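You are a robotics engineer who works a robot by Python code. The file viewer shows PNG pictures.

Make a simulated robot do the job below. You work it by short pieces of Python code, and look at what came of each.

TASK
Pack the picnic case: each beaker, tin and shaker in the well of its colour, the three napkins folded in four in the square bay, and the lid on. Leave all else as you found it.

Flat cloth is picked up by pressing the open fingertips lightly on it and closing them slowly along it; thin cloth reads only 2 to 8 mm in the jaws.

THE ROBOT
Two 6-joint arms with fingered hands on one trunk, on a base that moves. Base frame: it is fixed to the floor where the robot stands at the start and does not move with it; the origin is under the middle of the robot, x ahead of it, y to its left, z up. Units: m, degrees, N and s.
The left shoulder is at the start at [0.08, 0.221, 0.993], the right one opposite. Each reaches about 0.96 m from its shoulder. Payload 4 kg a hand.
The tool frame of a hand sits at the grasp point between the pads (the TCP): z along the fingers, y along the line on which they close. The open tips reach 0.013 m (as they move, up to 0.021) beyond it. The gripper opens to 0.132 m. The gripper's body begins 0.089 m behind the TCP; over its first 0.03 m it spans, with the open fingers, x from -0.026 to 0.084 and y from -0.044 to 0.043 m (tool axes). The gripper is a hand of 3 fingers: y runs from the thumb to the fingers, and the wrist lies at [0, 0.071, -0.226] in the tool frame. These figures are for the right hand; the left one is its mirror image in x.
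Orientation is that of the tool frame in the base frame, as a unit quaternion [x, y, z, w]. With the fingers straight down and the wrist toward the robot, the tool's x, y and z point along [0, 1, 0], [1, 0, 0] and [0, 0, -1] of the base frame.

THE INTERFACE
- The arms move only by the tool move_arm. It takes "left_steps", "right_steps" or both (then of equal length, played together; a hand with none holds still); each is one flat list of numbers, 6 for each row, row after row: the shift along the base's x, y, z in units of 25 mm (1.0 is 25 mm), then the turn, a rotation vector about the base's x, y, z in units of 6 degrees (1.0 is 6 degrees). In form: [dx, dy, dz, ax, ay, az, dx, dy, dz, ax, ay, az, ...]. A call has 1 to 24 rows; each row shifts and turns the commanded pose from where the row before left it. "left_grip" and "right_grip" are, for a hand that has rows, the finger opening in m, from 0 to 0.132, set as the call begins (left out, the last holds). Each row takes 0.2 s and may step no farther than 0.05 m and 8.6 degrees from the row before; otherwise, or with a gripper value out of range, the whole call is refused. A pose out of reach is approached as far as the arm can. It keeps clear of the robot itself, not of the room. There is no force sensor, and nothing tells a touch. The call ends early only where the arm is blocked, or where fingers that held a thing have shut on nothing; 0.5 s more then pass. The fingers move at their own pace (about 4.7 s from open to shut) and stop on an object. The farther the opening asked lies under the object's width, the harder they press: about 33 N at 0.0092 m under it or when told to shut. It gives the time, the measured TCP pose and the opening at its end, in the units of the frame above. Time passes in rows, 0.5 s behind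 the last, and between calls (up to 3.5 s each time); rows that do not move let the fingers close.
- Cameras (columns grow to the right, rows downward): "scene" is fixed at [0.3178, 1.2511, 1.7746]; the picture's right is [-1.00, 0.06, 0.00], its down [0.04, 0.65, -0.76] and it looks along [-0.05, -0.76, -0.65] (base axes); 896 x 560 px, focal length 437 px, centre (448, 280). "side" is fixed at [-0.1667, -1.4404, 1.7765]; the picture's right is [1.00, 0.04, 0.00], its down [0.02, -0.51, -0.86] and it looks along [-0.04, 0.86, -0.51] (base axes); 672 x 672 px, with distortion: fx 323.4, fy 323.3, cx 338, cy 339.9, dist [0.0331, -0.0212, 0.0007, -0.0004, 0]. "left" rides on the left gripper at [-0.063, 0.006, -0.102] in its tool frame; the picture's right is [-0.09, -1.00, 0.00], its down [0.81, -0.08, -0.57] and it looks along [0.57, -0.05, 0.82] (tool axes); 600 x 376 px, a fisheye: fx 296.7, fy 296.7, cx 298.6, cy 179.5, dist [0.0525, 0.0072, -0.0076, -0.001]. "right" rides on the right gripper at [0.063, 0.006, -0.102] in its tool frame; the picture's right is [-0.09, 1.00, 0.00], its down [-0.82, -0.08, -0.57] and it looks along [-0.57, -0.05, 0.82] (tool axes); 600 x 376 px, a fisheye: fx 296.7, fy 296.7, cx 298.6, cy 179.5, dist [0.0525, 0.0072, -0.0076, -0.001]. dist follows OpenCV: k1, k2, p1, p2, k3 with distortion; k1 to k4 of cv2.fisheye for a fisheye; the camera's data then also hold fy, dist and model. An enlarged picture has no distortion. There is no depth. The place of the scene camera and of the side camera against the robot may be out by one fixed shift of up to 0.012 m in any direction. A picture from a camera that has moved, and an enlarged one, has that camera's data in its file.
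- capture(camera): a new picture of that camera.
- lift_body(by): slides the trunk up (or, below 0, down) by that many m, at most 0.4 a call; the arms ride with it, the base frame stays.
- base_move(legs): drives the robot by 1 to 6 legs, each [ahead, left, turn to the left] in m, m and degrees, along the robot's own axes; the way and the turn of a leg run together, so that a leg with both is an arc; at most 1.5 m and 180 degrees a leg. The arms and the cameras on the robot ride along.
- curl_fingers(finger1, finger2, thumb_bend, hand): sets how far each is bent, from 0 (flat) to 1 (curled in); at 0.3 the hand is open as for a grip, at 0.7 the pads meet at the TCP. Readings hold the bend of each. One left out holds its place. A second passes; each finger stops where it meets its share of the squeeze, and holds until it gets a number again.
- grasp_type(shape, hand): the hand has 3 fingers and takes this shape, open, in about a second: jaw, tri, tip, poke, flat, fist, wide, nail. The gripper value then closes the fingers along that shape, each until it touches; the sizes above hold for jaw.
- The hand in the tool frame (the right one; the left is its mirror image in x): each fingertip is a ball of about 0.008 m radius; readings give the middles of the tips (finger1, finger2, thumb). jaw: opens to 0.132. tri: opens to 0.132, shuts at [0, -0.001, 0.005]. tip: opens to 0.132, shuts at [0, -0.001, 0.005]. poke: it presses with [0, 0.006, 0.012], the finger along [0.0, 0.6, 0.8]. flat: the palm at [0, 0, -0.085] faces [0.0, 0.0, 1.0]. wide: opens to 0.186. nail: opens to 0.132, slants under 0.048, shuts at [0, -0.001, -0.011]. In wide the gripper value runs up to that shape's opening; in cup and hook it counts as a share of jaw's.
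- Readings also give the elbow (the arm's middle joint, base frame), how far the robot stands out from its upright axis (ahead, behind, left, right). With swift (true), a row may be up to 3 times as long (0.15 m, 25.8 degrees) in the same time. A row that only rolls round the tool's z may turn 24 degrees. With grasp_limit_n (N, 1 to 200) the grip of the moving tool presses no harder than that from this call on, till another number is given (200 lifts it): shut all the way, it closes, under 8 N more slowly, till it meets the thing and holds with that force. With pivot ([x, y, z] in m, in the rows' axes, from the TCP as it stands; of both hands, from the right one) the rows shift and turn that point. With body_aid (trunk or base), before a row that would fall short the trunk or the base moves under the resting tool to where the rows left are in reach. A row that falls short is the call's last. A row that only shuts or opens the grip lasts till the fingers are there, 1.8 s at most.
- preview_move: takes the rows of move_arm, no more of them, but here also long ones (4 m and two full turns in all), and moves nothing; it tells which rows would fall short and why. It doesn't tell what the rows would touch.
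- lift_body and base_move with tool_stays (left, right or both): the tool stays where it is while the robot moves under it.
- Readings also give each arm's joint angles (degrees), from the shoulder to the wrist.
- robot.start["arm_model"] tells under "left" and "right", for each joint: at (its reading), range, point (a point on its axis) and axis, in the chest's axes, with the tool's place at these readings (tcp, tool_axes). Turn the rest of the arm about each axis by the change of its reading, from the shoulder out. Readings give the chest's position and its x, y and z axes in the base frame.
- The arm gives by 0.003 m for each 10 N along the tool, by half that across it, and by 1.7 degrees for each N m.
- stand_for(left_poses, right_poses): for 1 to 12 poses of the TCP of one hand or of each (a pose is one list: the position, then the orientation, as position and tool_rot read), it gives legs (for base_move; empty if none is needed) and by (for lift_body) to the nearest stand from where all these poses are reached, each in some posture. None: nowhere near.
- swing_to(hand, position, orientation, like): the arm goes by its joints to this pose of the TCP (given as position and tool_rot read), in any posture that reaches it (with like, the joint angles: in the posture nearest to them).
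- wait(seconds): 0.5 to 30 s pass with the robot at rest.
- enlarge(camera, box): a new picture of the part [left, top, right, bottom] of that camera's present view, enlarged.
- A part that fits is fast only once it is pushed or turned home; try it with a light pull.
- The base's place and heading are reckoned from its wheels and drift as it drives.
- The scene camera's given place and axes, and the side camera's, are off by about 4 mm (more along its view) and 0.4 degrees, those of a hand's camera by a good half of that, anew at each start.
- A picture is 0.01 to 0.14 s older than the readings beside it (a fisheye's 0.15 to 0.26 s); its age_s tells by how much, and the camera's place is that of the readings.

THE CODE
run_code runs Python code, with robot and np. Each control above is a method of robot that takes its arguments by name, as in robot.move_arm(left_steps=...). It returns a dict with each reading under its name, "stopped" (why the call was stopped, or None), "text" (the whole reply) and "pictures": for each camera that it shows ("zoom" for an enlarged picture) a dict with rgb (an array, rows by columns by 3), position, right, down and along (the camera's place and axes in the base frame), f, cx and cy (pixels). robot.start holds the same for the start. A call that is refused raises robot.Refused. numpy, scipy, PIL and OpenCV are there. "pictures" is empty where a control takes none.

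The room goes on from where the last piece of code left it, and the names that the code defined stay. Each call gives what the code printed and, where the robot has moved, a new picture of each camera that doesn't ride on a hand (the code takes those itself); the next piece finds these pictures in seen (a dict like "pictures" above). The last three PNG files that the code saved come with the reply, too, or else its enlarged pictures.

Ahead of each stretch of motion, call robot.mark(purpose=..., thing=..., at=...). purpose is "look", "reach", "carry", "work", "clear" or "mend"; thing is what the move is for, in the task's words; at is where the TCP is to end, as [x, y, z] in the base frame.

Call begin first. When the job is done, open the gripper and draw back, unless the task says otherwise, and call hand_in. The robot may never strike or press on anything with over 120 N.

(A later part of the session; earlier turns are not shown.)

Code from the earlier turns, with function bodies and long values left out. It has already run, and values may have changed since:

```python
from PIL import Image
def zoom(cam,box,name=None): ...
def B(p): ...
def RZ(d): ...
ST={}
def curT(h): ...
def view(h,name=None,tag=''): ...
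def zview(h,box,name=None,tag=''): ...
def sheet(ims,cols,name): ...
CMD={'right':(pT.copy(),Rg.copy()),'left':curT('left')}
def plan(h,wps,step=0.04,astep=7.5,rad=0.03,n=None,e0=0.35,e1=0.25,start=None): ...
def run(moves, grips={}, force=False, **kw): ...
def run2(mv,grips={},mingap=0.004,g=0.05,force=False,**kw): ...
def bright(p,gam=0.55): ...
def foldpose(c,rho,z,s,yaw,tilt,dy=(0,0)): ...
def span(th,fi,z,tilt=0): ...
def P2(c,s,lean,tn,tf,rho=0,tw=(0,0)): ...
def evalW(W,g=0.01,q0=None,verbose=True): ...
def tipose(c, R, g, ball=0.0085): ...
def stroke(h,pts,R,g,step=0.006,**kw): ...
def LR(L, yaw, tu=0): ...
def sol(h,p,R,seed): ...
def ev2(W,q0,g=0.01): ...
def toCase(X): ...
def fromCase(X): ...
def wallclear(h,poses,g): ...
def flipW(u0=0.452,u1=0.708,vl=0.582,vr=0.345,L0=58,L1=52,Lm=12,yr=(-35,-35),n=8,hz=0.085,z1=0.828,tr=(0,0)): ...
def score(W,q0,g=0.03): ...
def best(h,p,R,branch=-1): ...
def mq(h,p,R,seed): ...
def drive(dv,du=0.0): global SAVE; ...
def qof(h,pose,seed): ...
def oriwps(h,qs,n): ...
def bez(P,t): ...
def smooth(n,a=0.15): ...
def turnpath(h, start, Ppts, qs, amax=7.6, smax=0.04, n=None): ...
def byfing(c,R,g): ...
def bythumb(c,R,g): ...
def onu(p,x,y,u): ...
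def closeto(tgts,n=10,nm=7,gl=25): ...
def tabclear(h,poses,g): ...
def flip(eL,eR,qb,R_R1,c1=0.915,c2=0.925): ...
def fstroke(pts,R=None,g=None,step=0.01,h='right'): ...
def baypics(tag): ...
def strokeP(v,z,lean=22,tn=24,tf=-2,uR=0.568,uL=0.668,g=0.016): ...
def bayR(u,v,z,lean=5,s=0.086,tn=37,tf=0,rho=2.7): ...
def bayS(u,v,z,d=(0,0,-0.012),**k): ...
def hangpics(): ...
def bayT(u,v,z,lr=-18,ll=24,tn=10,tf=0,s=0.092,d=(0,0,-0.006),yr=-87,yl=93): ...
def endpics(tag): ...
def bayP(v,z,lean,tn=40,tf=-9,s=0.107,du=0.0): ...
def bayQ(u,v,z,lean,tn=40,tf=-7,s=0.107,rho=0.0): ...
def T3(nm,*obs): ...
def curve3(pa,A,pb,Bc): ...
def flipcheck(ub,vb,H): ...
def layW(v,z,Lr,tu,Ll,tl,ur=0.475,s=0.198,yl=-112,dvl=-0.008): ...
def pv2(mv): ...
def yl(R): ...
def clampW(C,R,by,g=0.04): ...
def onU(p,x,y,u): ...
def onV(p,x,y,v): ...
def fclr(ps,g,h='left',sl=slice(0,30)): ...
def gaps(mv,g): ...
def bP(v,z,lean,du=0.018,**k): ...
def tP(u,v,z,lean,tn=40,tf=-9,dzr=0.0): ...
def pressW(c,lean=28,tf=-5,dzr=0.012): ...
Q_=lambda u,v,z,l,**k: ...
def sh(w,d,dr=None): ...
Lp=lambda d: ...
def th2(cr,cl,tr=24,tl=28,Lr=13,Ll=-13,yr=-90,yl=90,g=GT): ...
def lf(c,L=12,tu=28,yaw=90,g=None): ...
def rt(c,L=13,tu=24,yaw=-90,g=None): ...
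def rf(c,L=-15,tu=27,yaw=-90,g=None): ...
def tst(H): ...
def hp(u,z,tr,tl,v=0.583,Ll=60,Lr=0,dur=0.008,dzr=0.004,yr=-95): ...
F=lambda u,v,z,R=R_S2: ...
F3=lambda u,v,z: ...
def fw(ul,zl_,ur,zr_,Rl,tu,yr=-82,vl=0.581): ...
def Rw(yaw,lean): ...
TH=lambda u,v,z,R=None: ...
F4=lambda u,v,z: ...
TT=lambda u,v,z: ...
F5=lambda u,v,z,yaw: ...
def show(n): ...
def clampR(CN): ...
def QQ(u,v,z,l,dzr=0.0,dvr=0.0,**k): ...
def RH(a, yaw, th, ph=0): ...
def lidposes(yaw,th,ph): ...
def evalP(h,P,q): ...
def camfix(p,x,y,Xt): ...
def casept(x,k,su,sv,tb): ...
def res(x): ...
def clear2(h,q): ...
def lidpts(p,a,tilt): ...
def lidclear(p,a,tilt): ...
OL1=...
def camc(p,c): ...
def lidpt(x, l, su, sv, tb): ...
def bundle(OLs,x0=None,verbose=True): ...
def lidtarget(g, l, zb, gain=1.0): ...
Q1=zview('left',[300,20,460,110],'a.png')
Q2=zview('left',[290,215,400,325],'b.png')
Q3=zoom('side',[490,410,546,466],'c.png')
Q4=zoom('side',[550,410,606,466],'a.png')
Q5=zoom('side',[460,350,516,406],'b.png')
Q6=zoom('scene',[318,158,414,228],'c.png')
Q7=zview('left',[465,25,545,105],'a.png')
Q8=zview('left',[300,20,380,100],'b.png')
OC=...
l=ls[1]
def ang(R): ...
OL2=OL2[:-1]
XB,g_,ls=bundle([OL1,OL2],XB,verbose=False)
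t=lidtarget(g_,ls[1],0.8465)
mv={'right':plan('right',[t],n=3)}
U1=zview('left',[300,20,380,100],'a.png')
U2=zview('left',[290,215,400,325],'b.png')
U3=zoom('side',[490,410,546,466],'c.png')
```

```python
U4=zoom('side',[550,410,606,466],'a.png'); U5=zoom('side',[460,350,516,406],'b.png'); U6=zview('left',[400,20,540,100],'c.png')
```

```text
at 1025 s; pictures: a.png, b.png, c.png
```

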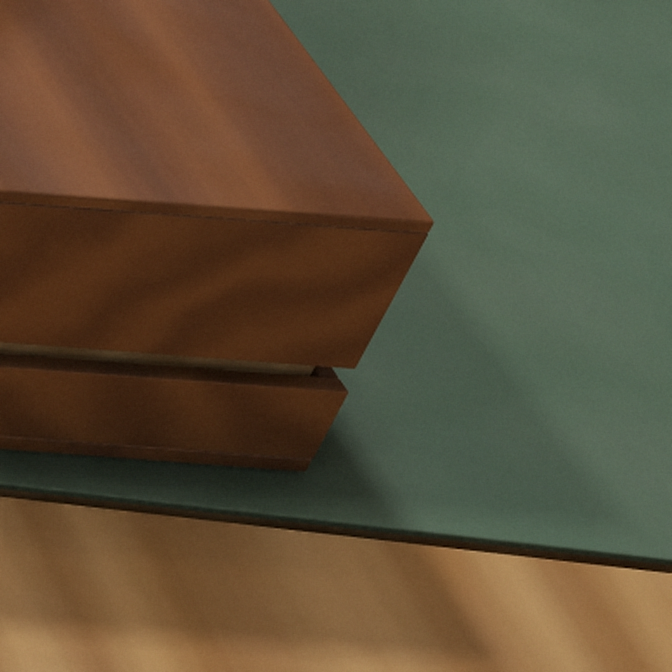

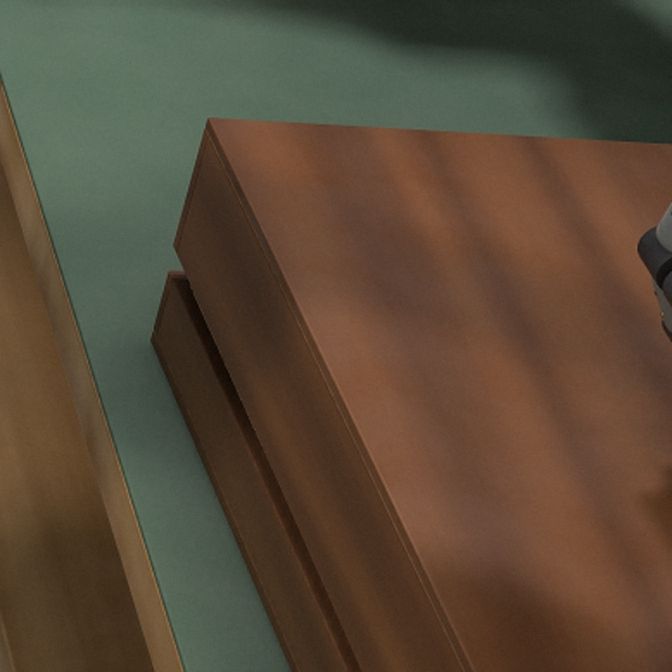

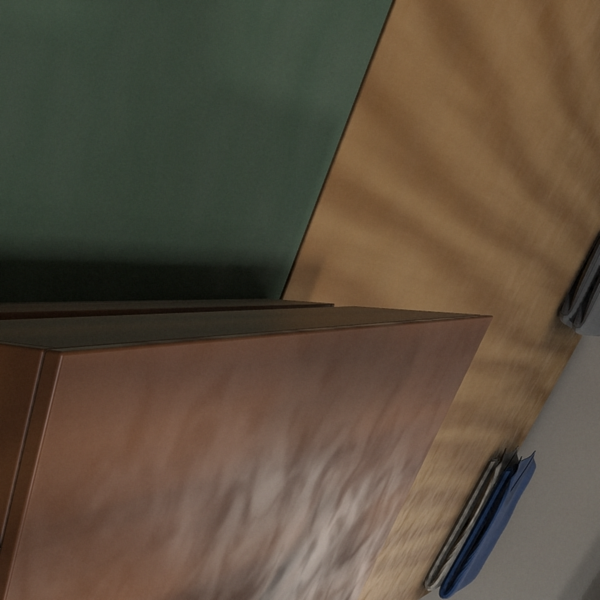

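```python
OL3=[('left',U1,1,1,'b',352,220),('left',U2,-1,1,'b',177,327),('left',U2,-1,1,'t',367,509),('left',U6,1,1,'t',61,351),('left',U6,1,-1,'t',493,316),('left',U6,1,-1,'b',352,306),
 ('side',U3,-1,-1,'t',214,152),('side',U3,-1,-1,'b',157,296),('side',U4,1,-1,'t',433,222),('side',U4,1,-1,'b',356,368),('side',U5,-1,1,'t',208,118),('side',U5,-1,1,'b',173,248)]
XB,g_,ls=bundle([OL1,OL2,OL3],XB)
l=ls[2]
for su,sv in ((1,1),(-1,1),(-1,-1),(1,-1)): print(su,sv,(((lidpt(g_,l,su,sv,'b')-casept(g_,'o',su,sv,'t'))@RZ(g_[2]))*1000).round(1))
```

```text
case [ 0.5929 -0.2767  3.3817  0.2703  0.4096  0.8352  0.8431  0.0071  0.0624  0.      0.0002]
left [ 0.14 -0.03 -0.65] [-0.0001 -0.0001 -0.001 ]
side [-0.19 -0.02  0.44] [ 0.0058 -0.0013  0.0019]
scene [-0.03 -0.36  0.24] [-0.0022  0.0083  0.0024]
lid 0 mm [ -5.3  -5.9 905.1] deg [ 0.26  1.32 -0.54] sd [0.2  0.27 0.62] [0.05 0.07 0.04]
lid 1 mm [ -1.   -0.2 851.9] deg [0.06 0.67 0.4 ] sd [0.19 0.3  0.38] [0.07 0.07 0.04]
lid 2 mm [ -1.2   0.7 845.7] deg [0.01 0.39 0.07] sd [0.22 0.32 0.36] [0.07 0.08 0.05]
res mm [0.1 0.3 0.1 0.4 0.5 0.3 0.4 0.1 0.6 1.  0.2 0.1 0.5 1.2 0.3 0.8 0.4 0.7 0.1 0.3 1.5 1.9 1.  0.5 0.8 0.3 0.1 0.3 0.9 0.1 0.8 0.8 0.1 0.4 0.1 0.5 0.4
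 0.5 0.1 0.4 0.3 0.8 1.  0.2 0.6 0.9 0.2 0.1 2.8 0.2 0.3 0.9 1.2 0.5 0.3 0.1 0.2 0.2 0.5 0.4 2.3 1.4 1.6 0.6 0.2 0.3 0.7 1.5 0.8 1.  0.9 0.1 0.3 0.3
 0.2 0.9 0.7 0.3 1.1 0.4 0.7 1.1 1. ]
1 1 [-1.4  0.9  9.6]
-1 1 [-1.4  0.6 11.4]
-1 -1 [-0.9  0.4 11.4]
1 -1 [-0.9  0.7  9.5]
at 1025 s; pictures: none, as the robot has not moved
```

```python
t=lidtarget(g_,ls[2],0.8457); print(t[0]-CMD['right'][0],ang(t[1]))
p,R=t
mv={'right':[(p+np.array([0,0,-d]),R) for d in (0,0.0003,0.0015,0.0035,0.006,0.0085,0.0105,0.0115)]}
robot.mark(purpose='carry',thing='lid',at=B(mv['right'][-1][0]).tolist())
run(mv,force=True); print('meas',ang(curT('right')[1]),ST['right_fingertips'])
U1=zview('left',[300,20,380,100],'a.png'); U2=zview('left',[290,215,400,325],'b.png'); U3=zoom('side',[485,395,605,465],'c.png')
```

```text
[ 0.0005 -0.0006  0.    ] (3.67, 5.39, 0.37)
right 8 rows err 0.0001 marg 25 shelf/table/wall [0.238 0.208 0.404] q [ 31.  -2. 111.  24. -70. 146.] maxdq 0
  right at [ 0.5976 -0.2778  0.9392] off [-0.1  1.2  3. ] 0.4 deg gap 0.0156 H 1.4573
meas (3.88, 5.11, 0.15) [[0.0122, 0.0139, 0.0045], [-0.0121, 0.0146, 0.0038], [0.0002, -0.015, 0.0033]]
at 1027 s; pictures: scene, side, a.png, b.png, c.png
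```

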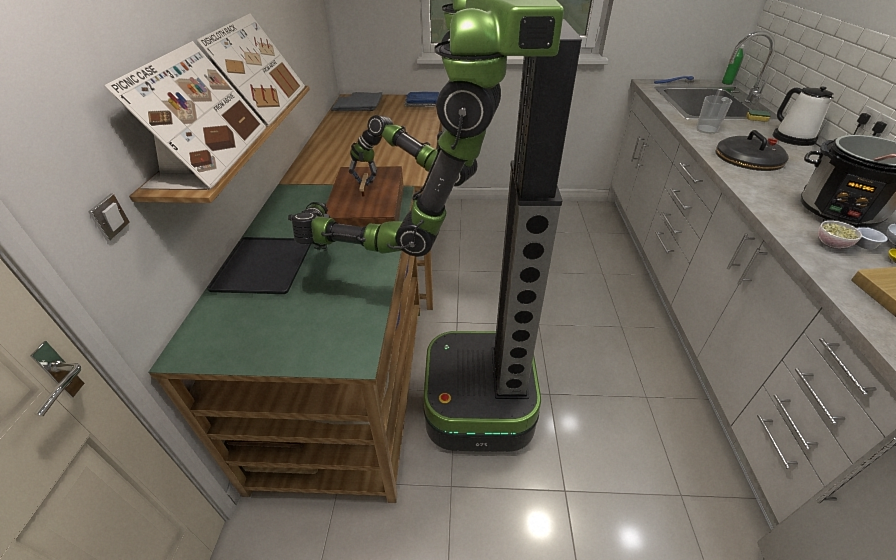

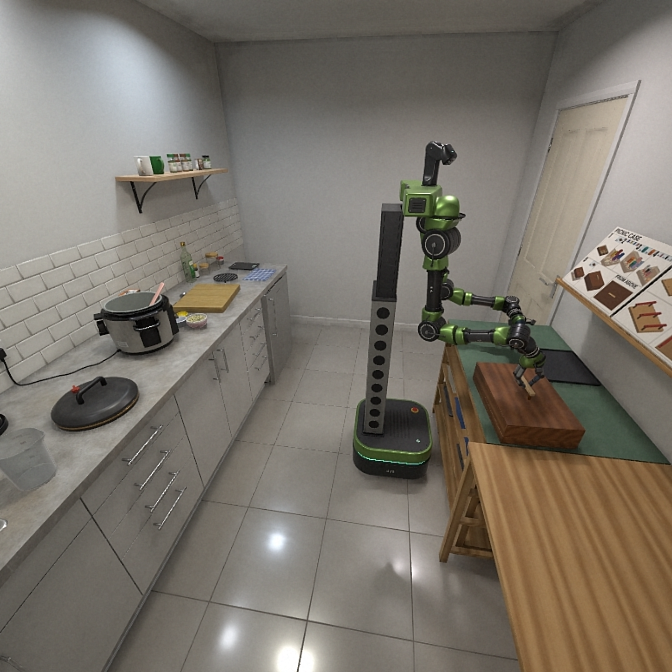

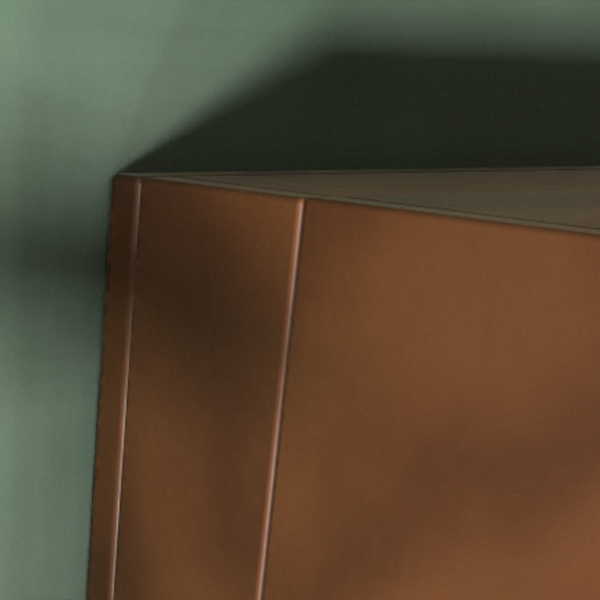

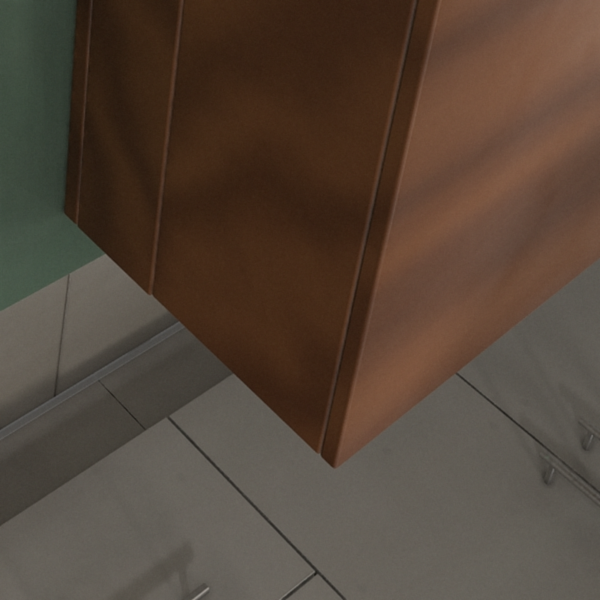

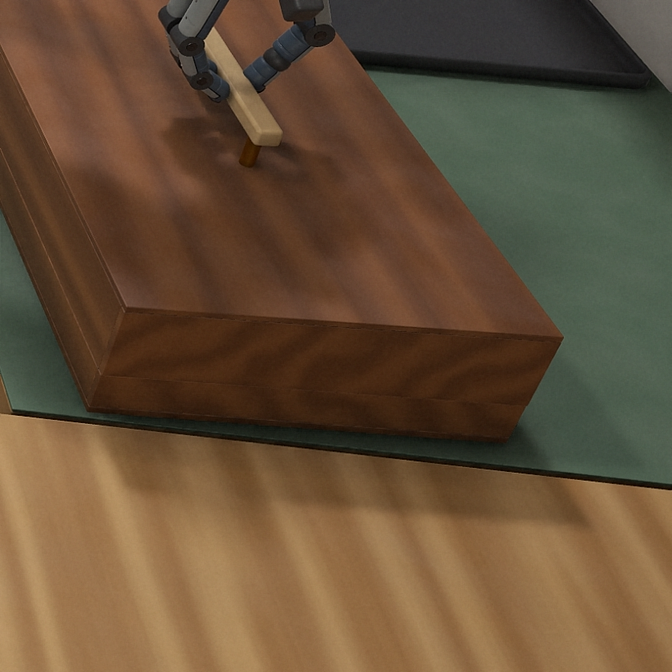

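```python
p,R=CMD['right']; PSEAT=p.copy()
robot.mark(purpose='work',thing='lid',at=B(p).tolist())
mv={'right':[(p+np.array([0,0,-d]),R) for d in (0.002,0.004,0.006,0.008,0.010,0.012,0.012)]}
run(mv,force=True); print('meas',ang(curT('right')[1]),ST['right_fingertips'])
U1=zview('left',[300,20,380,100],'a.png'); U4=zoom('side',[550,410,606,466],'b.png'); U3=zoom('side',[490,410,546,466],'c.png')
```

```text
right 7 rows err 0.0001 marg 26 shelf/table/wall [0.243 0.196 0.404] q [ 31.  -2. 109.  24. -68. 146.] maxdq 0
  right at [ 0.5975 -0.2773  0.9363] off [-0.3  1.7 12.1] 0.3 deg gap 0.0174 H 1.4575
meas (3.7, 5.45, 0.62) [[0.0117, 0.0126, 0.0032], [-0.0117, 0.0128, 0.0032], [0.0003, -0.0167, 0.0032]]
at 1028 s; pictures: scene, side, a.png, b.png, c.png
```

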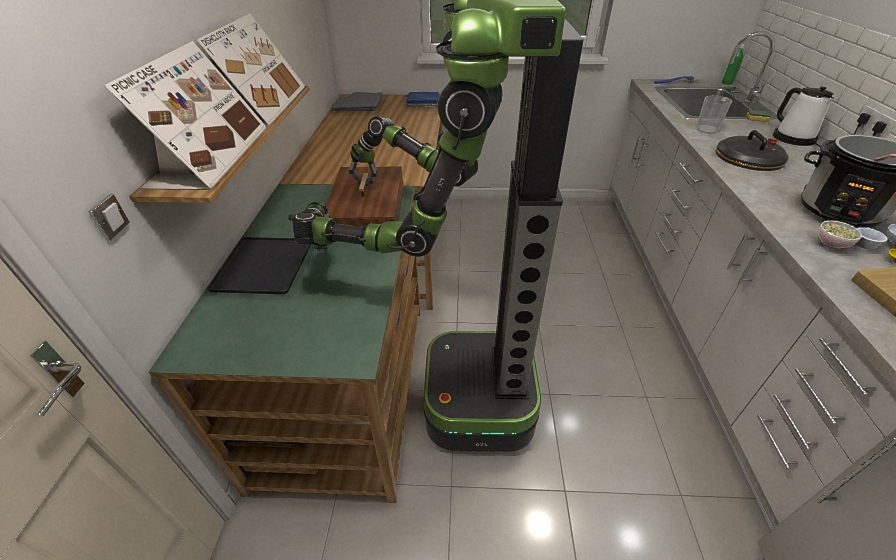

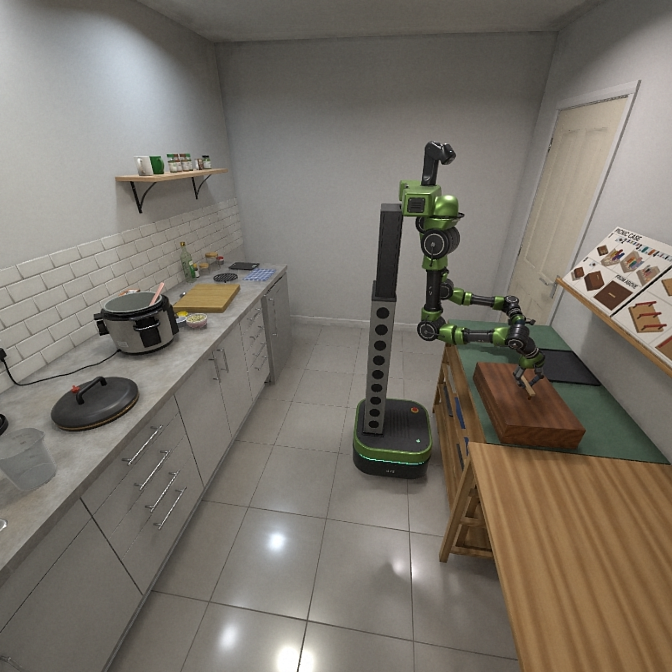

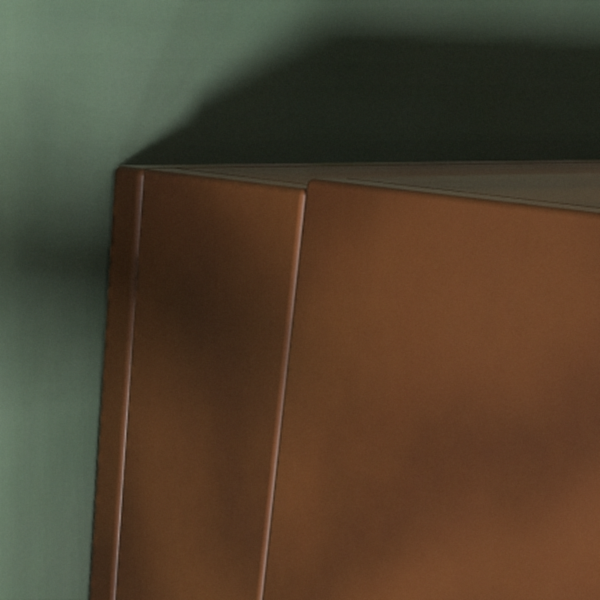

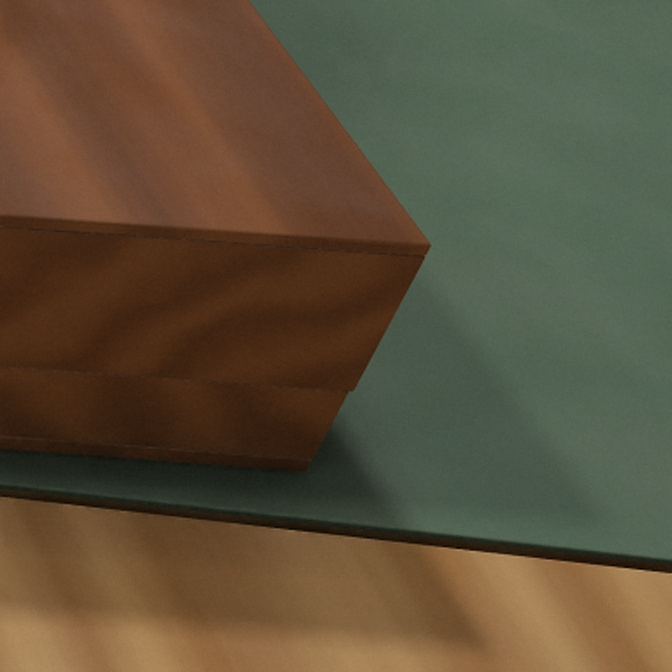

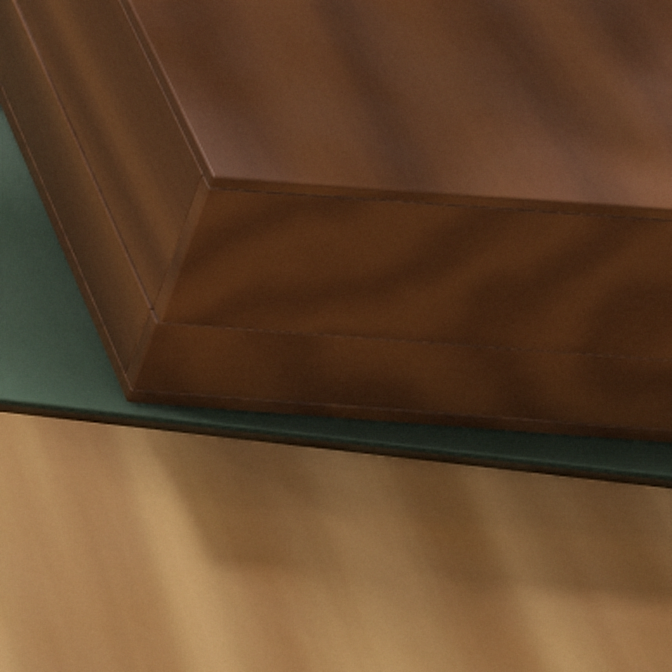

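```python
p,R=CMD['right']
robot.mark(purpose='work',thing='lid',at=B(PSEAT).tolist())
run({'right':[(p+np.array([-0.0005*k,0,-d]),R) for k,d in ((1,0.0025),(2,0.005),(2,0.005))]},force=True); print(ST['right_fingertips'])
U0=zview('left',[300,20,380,100])
zt=curT('right')[0][2]; p=CMD['right'][0]; top=np.array([PSEAT[0]-0.0008,PSEAT[1],zt+0.0045])
run({'right':[(p+(top-p)*k,R) for k in (0.2,0.45,0.7,0.88,1,1)]},force=True); print(ST['right_fingertips'])
U1=zview('left',[300,20,380,100]); sheet([Image.fromarray(U0['rgb']),Image.fromarray(U1['rgb'])],2,'a.png'); U4=zoom('side',[550,410,606,466],'b.png'); U3=zoom('side',[490,410,546,466],'c.png')
```

```text
right 3 rows err 0.0000 marg 27 shelf/table/wall [0.249 0.191 0.405] q [ 31.  -2. 108.  25. -67. 145.] maxdq 0
  right at [ 0.5979 -0.2772  0.935 ] off [ 1.1  1.7 15.8] 0.4 deg gap 0.0194 H 1.4575
[[0.0117, 0.0126, 0.0032], [-0.0117, 0.0128, 0.0032], [-0.0005, -0.0153, 0.0011]]
right 6 rows err 0.0000 marg 26 shelf/table/wall [0.242 0.195 0.405] q [ 31.  -2. 110.  24. -70. 146.] maxdq 1
  right at [ 0.5956 -0.2773  0.9405] off [-1.3  1.7  1. ] 0.6 deg gap 0.0183 H 1.4572
[[0.0116, 0.0139, 0.0031], [-0.0118, 0.0138, 0.0042], [-0.0005, -0.0153, 0.0011]]
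at 1031 s; pictures: scene, side, a.png, b.png, c.png
```

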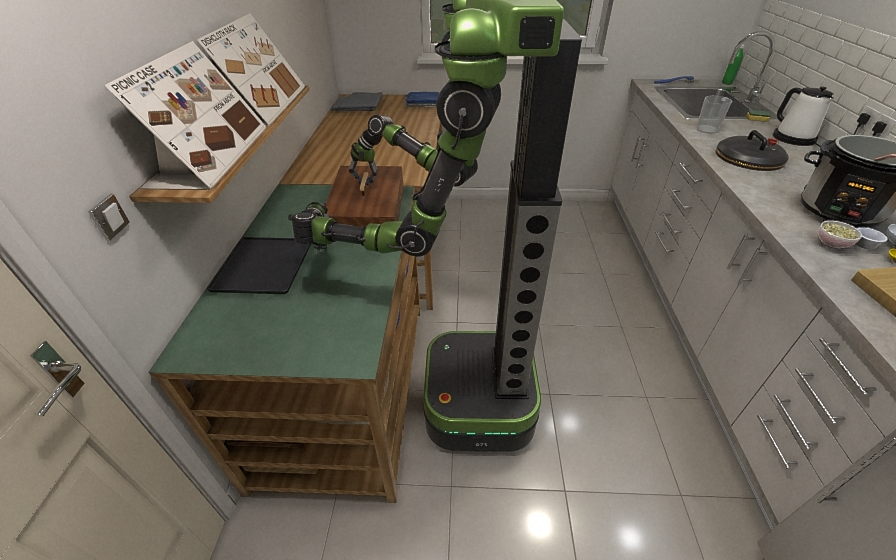

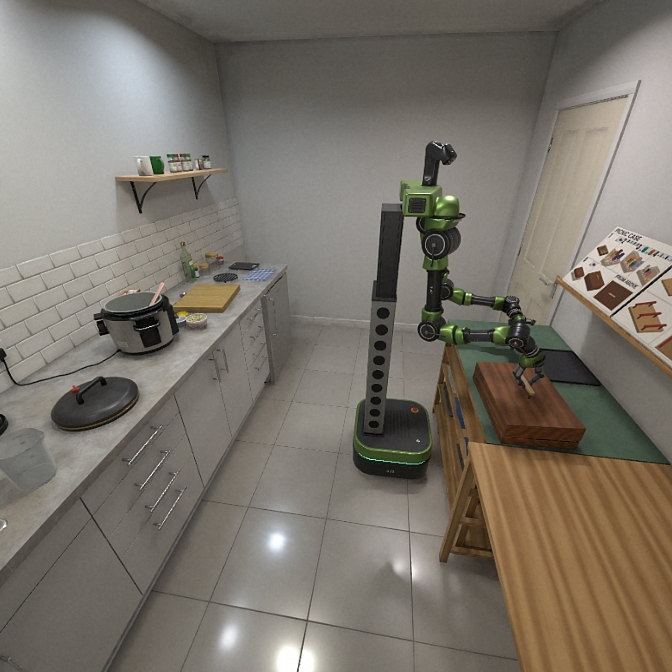

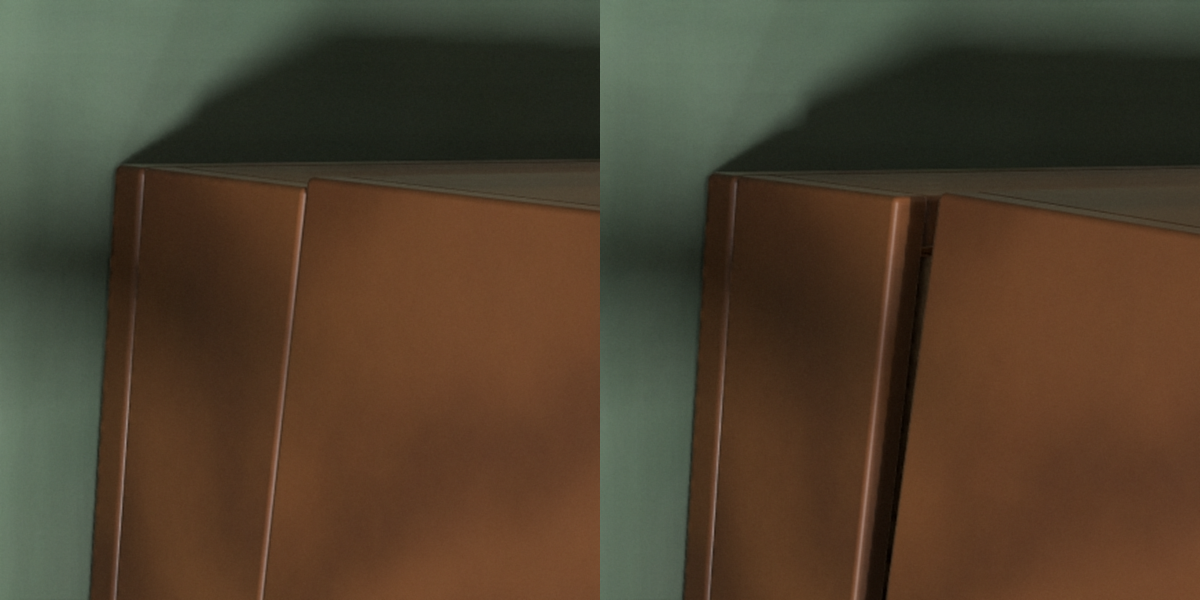

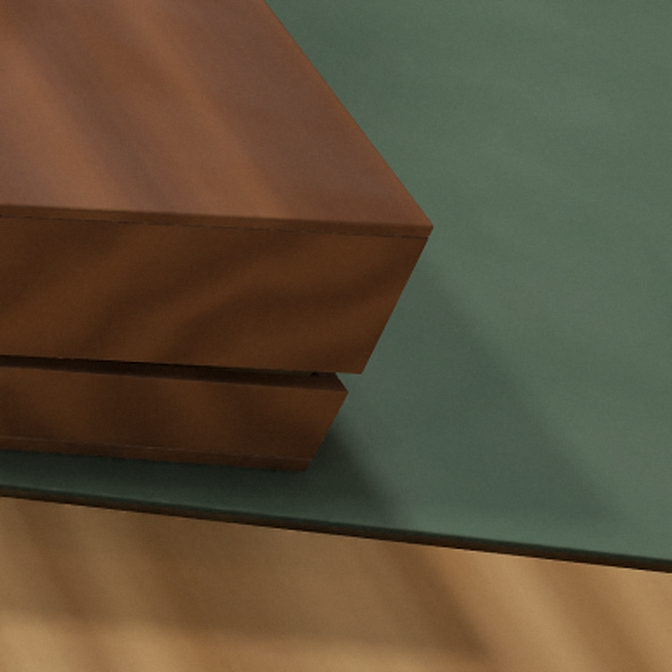

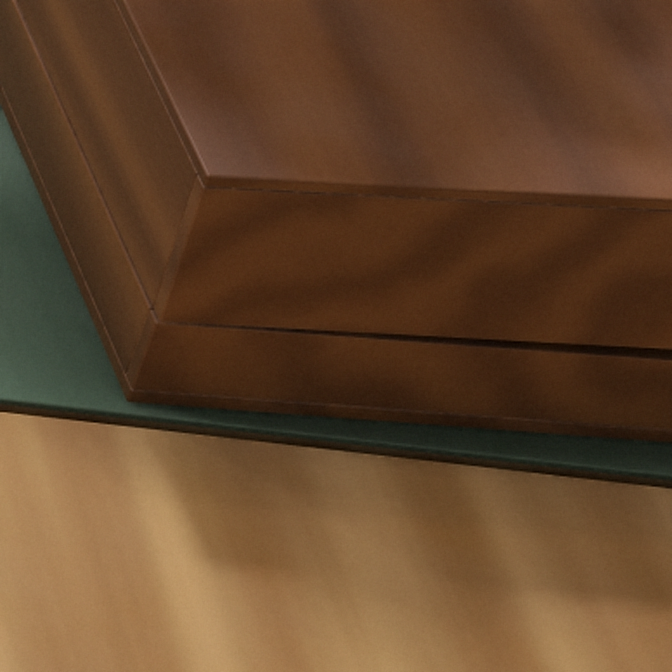

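```python
p,R=CMD['right']
pts=[(0.5969,0.938),(0.5969,0.936),(0.5967,0.934),(0.5962,0.9315),(0.5957,0.9285),(0.5953,0.9255),(0.595,0.923),(0.595,0.923)]
robot.mark(purpose='work',thing='lid',at=B(np.array([0.596,p[1],0.936])).tolist())
run({'right':[(np.array([u,p[1],z]),R) for u,z in pts]},force=True); print(ST['right_fingertips'])
U1=zview('left',[300,20,380,100]); U2=zview('left',[290,215,400,325]); sheet([Image.fromarray(U1['rgb']),Image.fromarray(U2['rgb'])],2,'a.png'); U4=zoom('side',[550,410,606,466],'b.png'); U3=zoom('side',[490,410,546,466],'c.png')
```

```text
right 8 rows err 0.0000 marg 25 shelf/table/wall [0.242 0.194 0.405] q [ 31.  -3. 109.  25. -68. 145.] maxdq 0
  right at [ 0.5962 -0.2768  0.9355] off [ 1.2  2.2 12.5] 0.3 deg gap 0.0187 H 1.4576
[[0.0124, 0.0128, 0.0032], [-0.012, 0.0129, 0.0028], [0.0007, -0.015, 0.003]]
at 1032 s; pictures: scene, side, a.png, b.png, c.png
```

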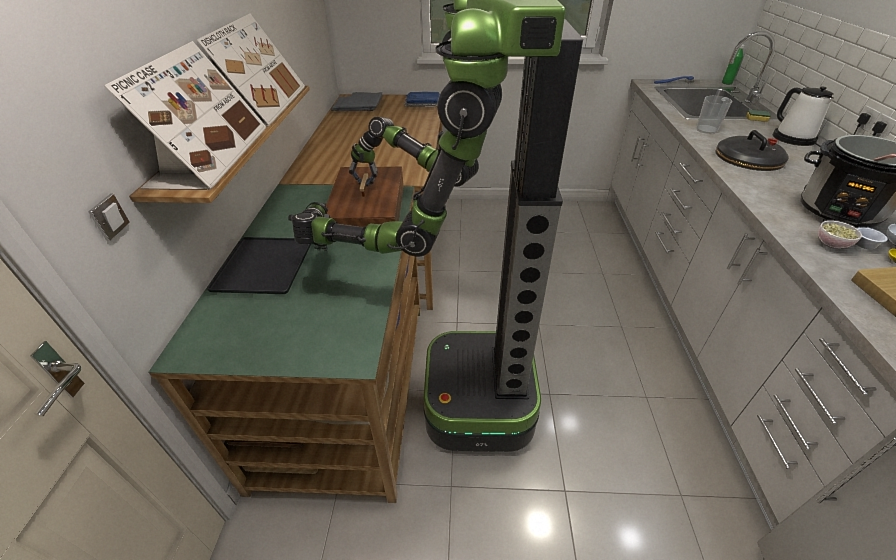

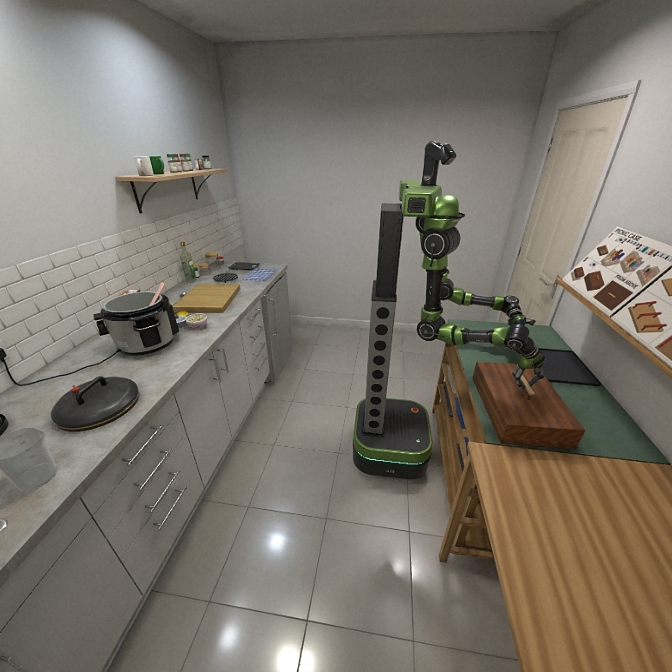

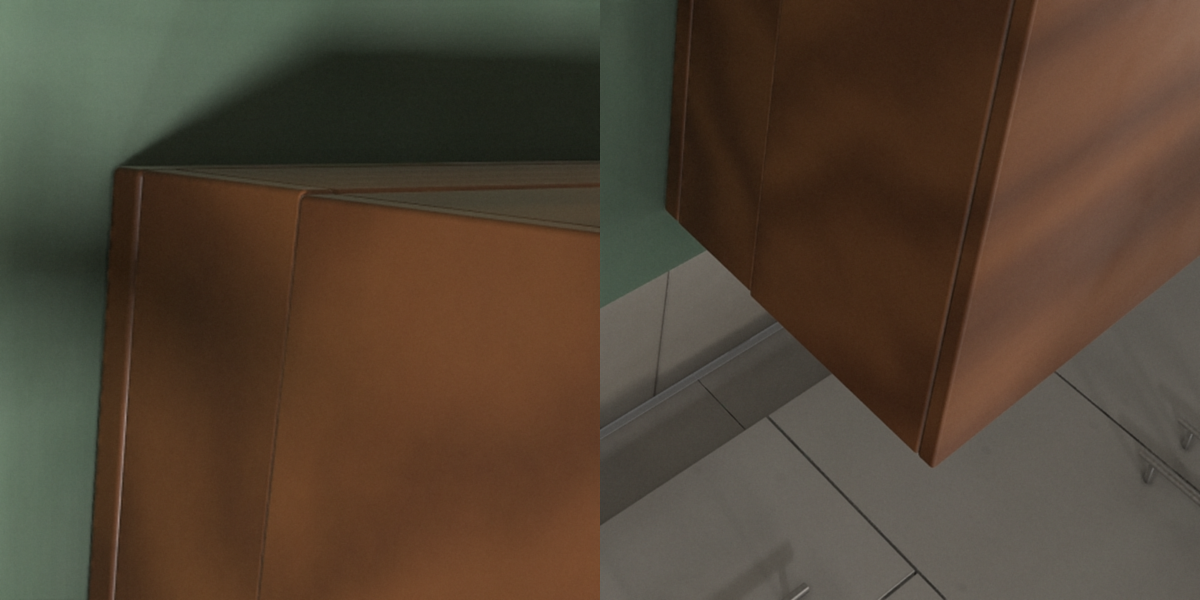

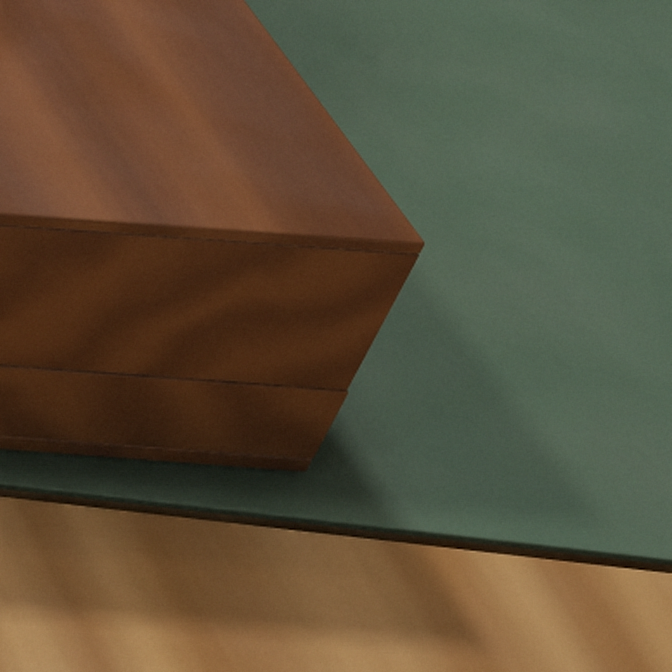

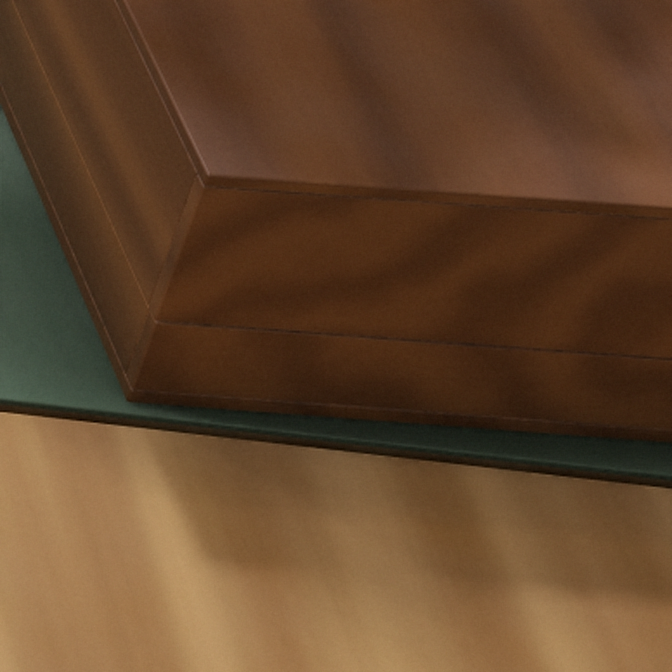

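```python
p,R=CMD['right']
END=np.array([0.50,-0.30,1.05])
robot.mark(purpose='clear',thing='lid',at=B(END).tolist())
run({'right':[(np.array([u,p[1],z]),R) for u,z in ((0.5954,0.927),(0.5959,0.931),(0.5962,0.9335))]},force=True)
p,R=CMD['right']; pl,Rl=CMD['left']
r1=plan('right',[(p+[0,0,0.055],R),(END,RH(3.7,180,14))],step=0.035,rad=0.035)
rows=[(p,R),(p+[0,0,0.0005],R),(p+[0,0,0.001],R),(p+[0,0,0.002],R)]+r1
l1=plan('left',[(np.array([0.58,0.12,1.0]),LR(25,90,7))],n=len(rows))
mv={'right':rows,'left':l1}
gp=gaps(mv,0.12); print(len(rows),gp)
if pv2(mv) and min(gp)>0.03:
    run2(mv,{'right':0.07},g=0.12)
zs=zoom('scene',[310,160,420,245],'a.png'); zd=zoom('side',[465,345,595,460],'b.png'); al=view('left','c.png')
```

```text
right 3 rows err 0.0000 marg 26 shelf/table/wall [0.245 0.198 0.406] q [ 31.  -2. 110.  24. -69. 146.] maxdq 1
  right at [ 0.5959 -0.2767  0.9364] off [-0.3  2.2  2.9] 0.4 deg gap 0.0187 H 1.4571
11 [0.24, 0.241, 0.242, 0.246, 0.254, 0.266, 0.286, 0.286, 0.279, 0.275, 0.272]
PV: ['every row is in reach']
right 11 rows err 0.0000 marg 11 shelf/table/wall [0.231 0.205 0.406] q [ 49. -10. 136.  39. -86. 141.] maxdq 6
left 11 rows err 0.0001 marg 28 shelf/table/wall [0.166 0.182 0.29 ] q [-10.   1. 110.  62. -87. 108.] maxdq 5
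arm gap 0.240 at row 0 (np.int64(61), np.int64(30))
right 11 rows err 0.0000 marg 11 shelf/table/wall [0.231 0.205 0.406] q [ 49. -10. 136.  39. -86. 141.] maxdq 6
left 11 rows err 0.0001 marg 28 shelf/table/wall [0.166 0.182 0.29 ] q [-10.   1. 110.  62. -87. 108.] maxdq 5
  right at [ 0.5003 -0.2984  1.0506] off [0.3 1.6 0.6] 0.1 deg gap 0.0693 H 1.4573
  left at [0.58   0.1213 1.0006] off [-0.   1.3  0.6] 0.3 deg gap 0.1186 H 1.4573
at 1037 s; pictures: scene, side, a.png, b.png, c.png
```

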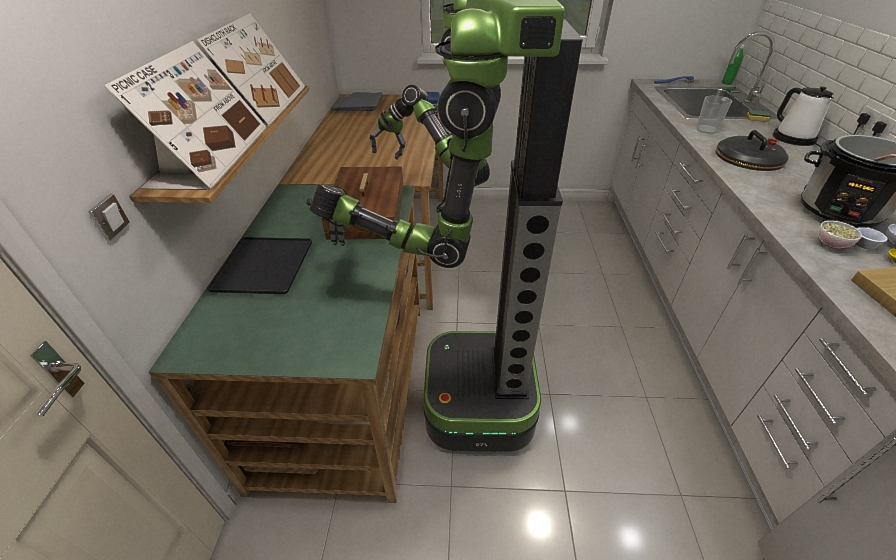

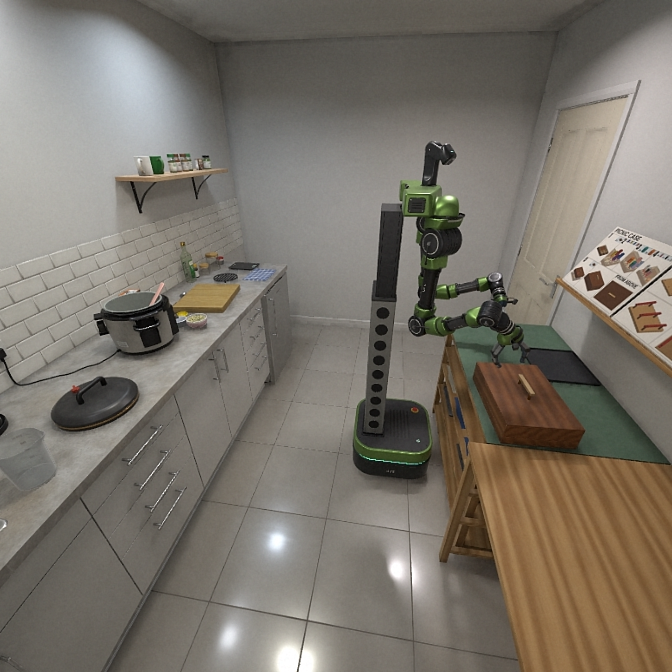

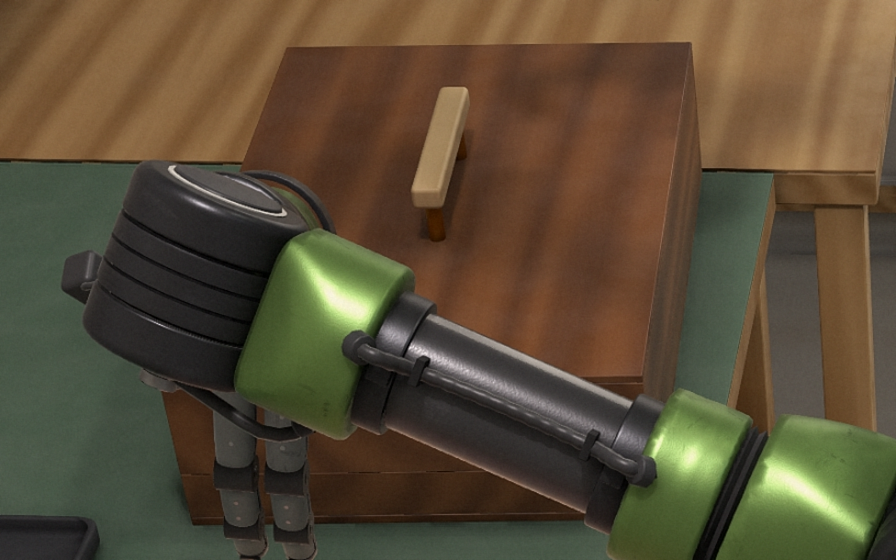

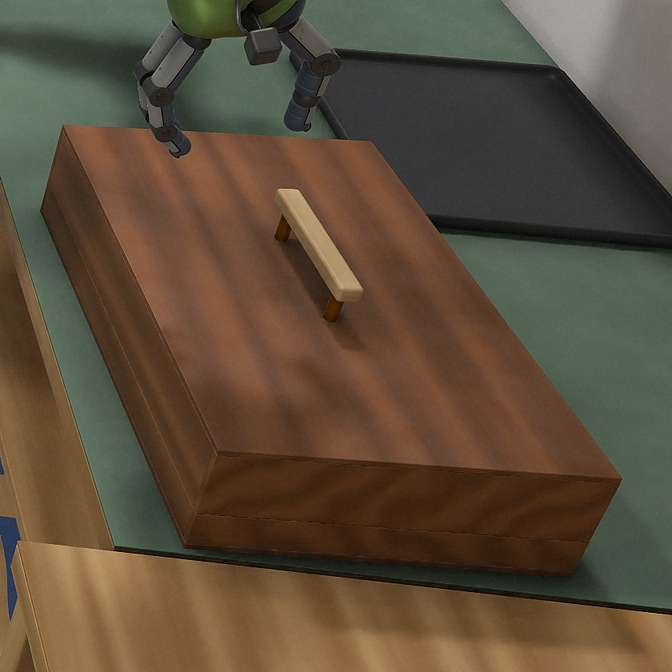

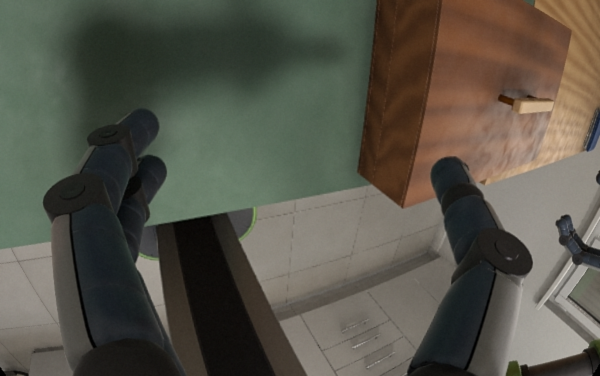

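```python
s0=robot.start['pictures']
now={c:robot.capture(camera=c)['pictures'][c] for c in ('scene','side')}
sheet([Image.fromarray(s0['scene']['rgb']),Image.fromarray(now['scene']['rgb'])],1,'a.png')
sheet([Image.fromarray(s0['side']['rgb']),Image.fromarray(now['side']['rgb'])],2,'b.png')
U3=zoom('side',[490,410,546,466]); U4=zoom('side',[550,410,606,466]); sheet([Image.fromarray(U3['rgb']),Image.fromarray(U4['rgb'])],2,'c.png')
```

```text
at 1037 s; pictures: a.png, b.png, c.png
```

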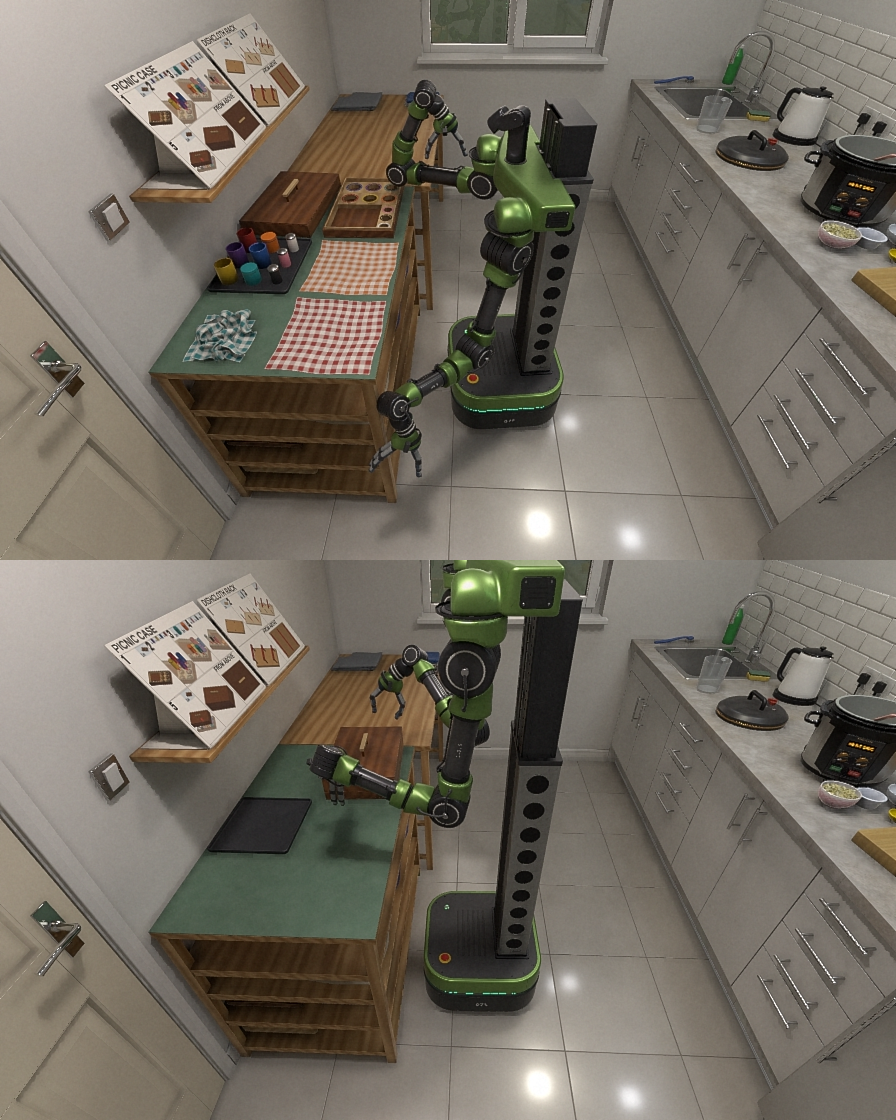

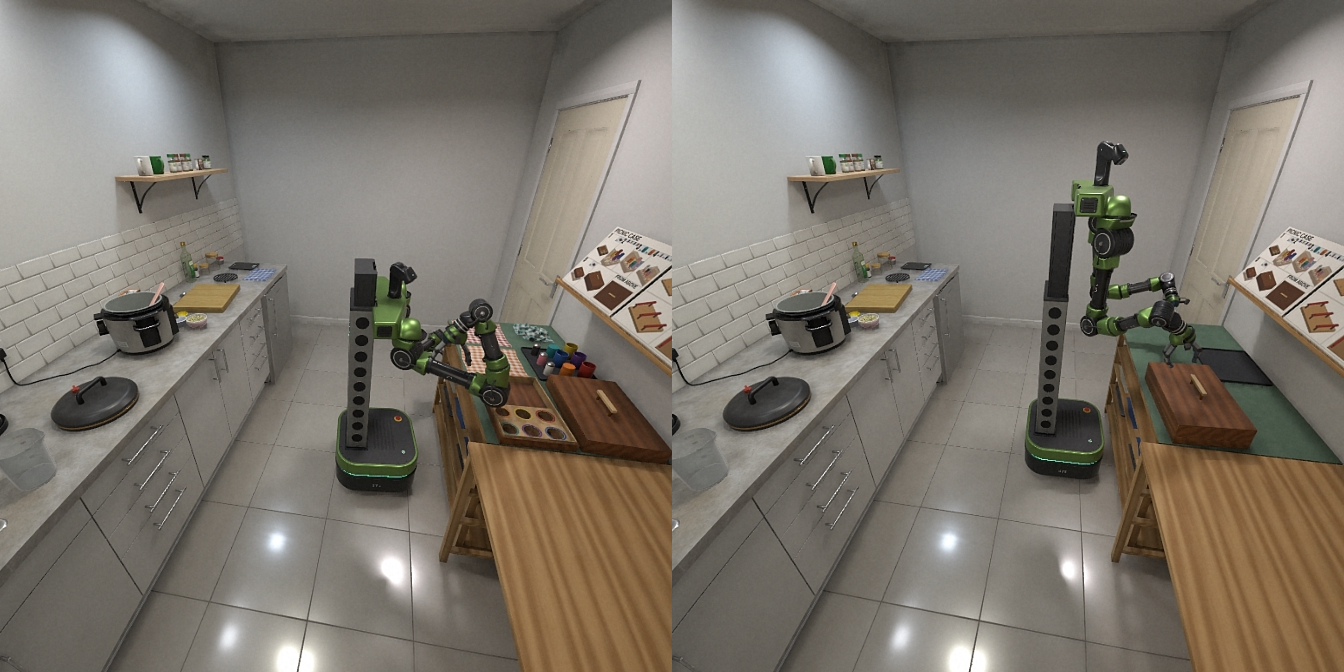

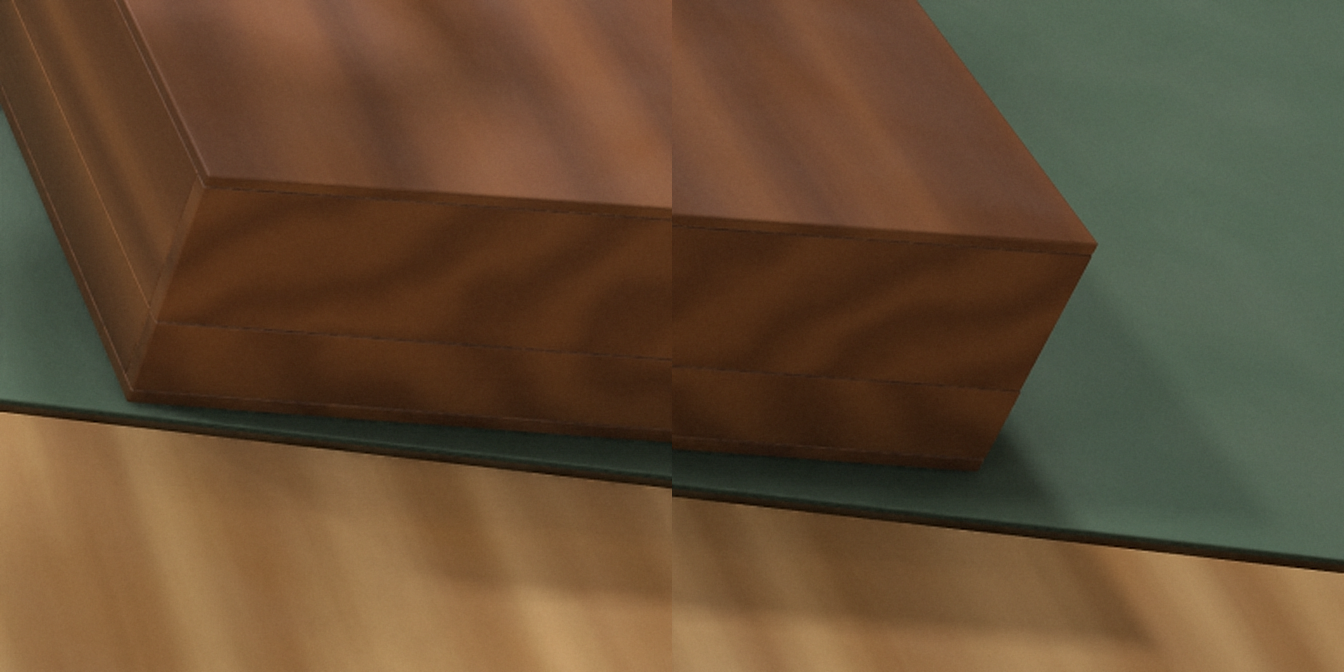

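Request:
hand_in()

```text
Handed in.
```

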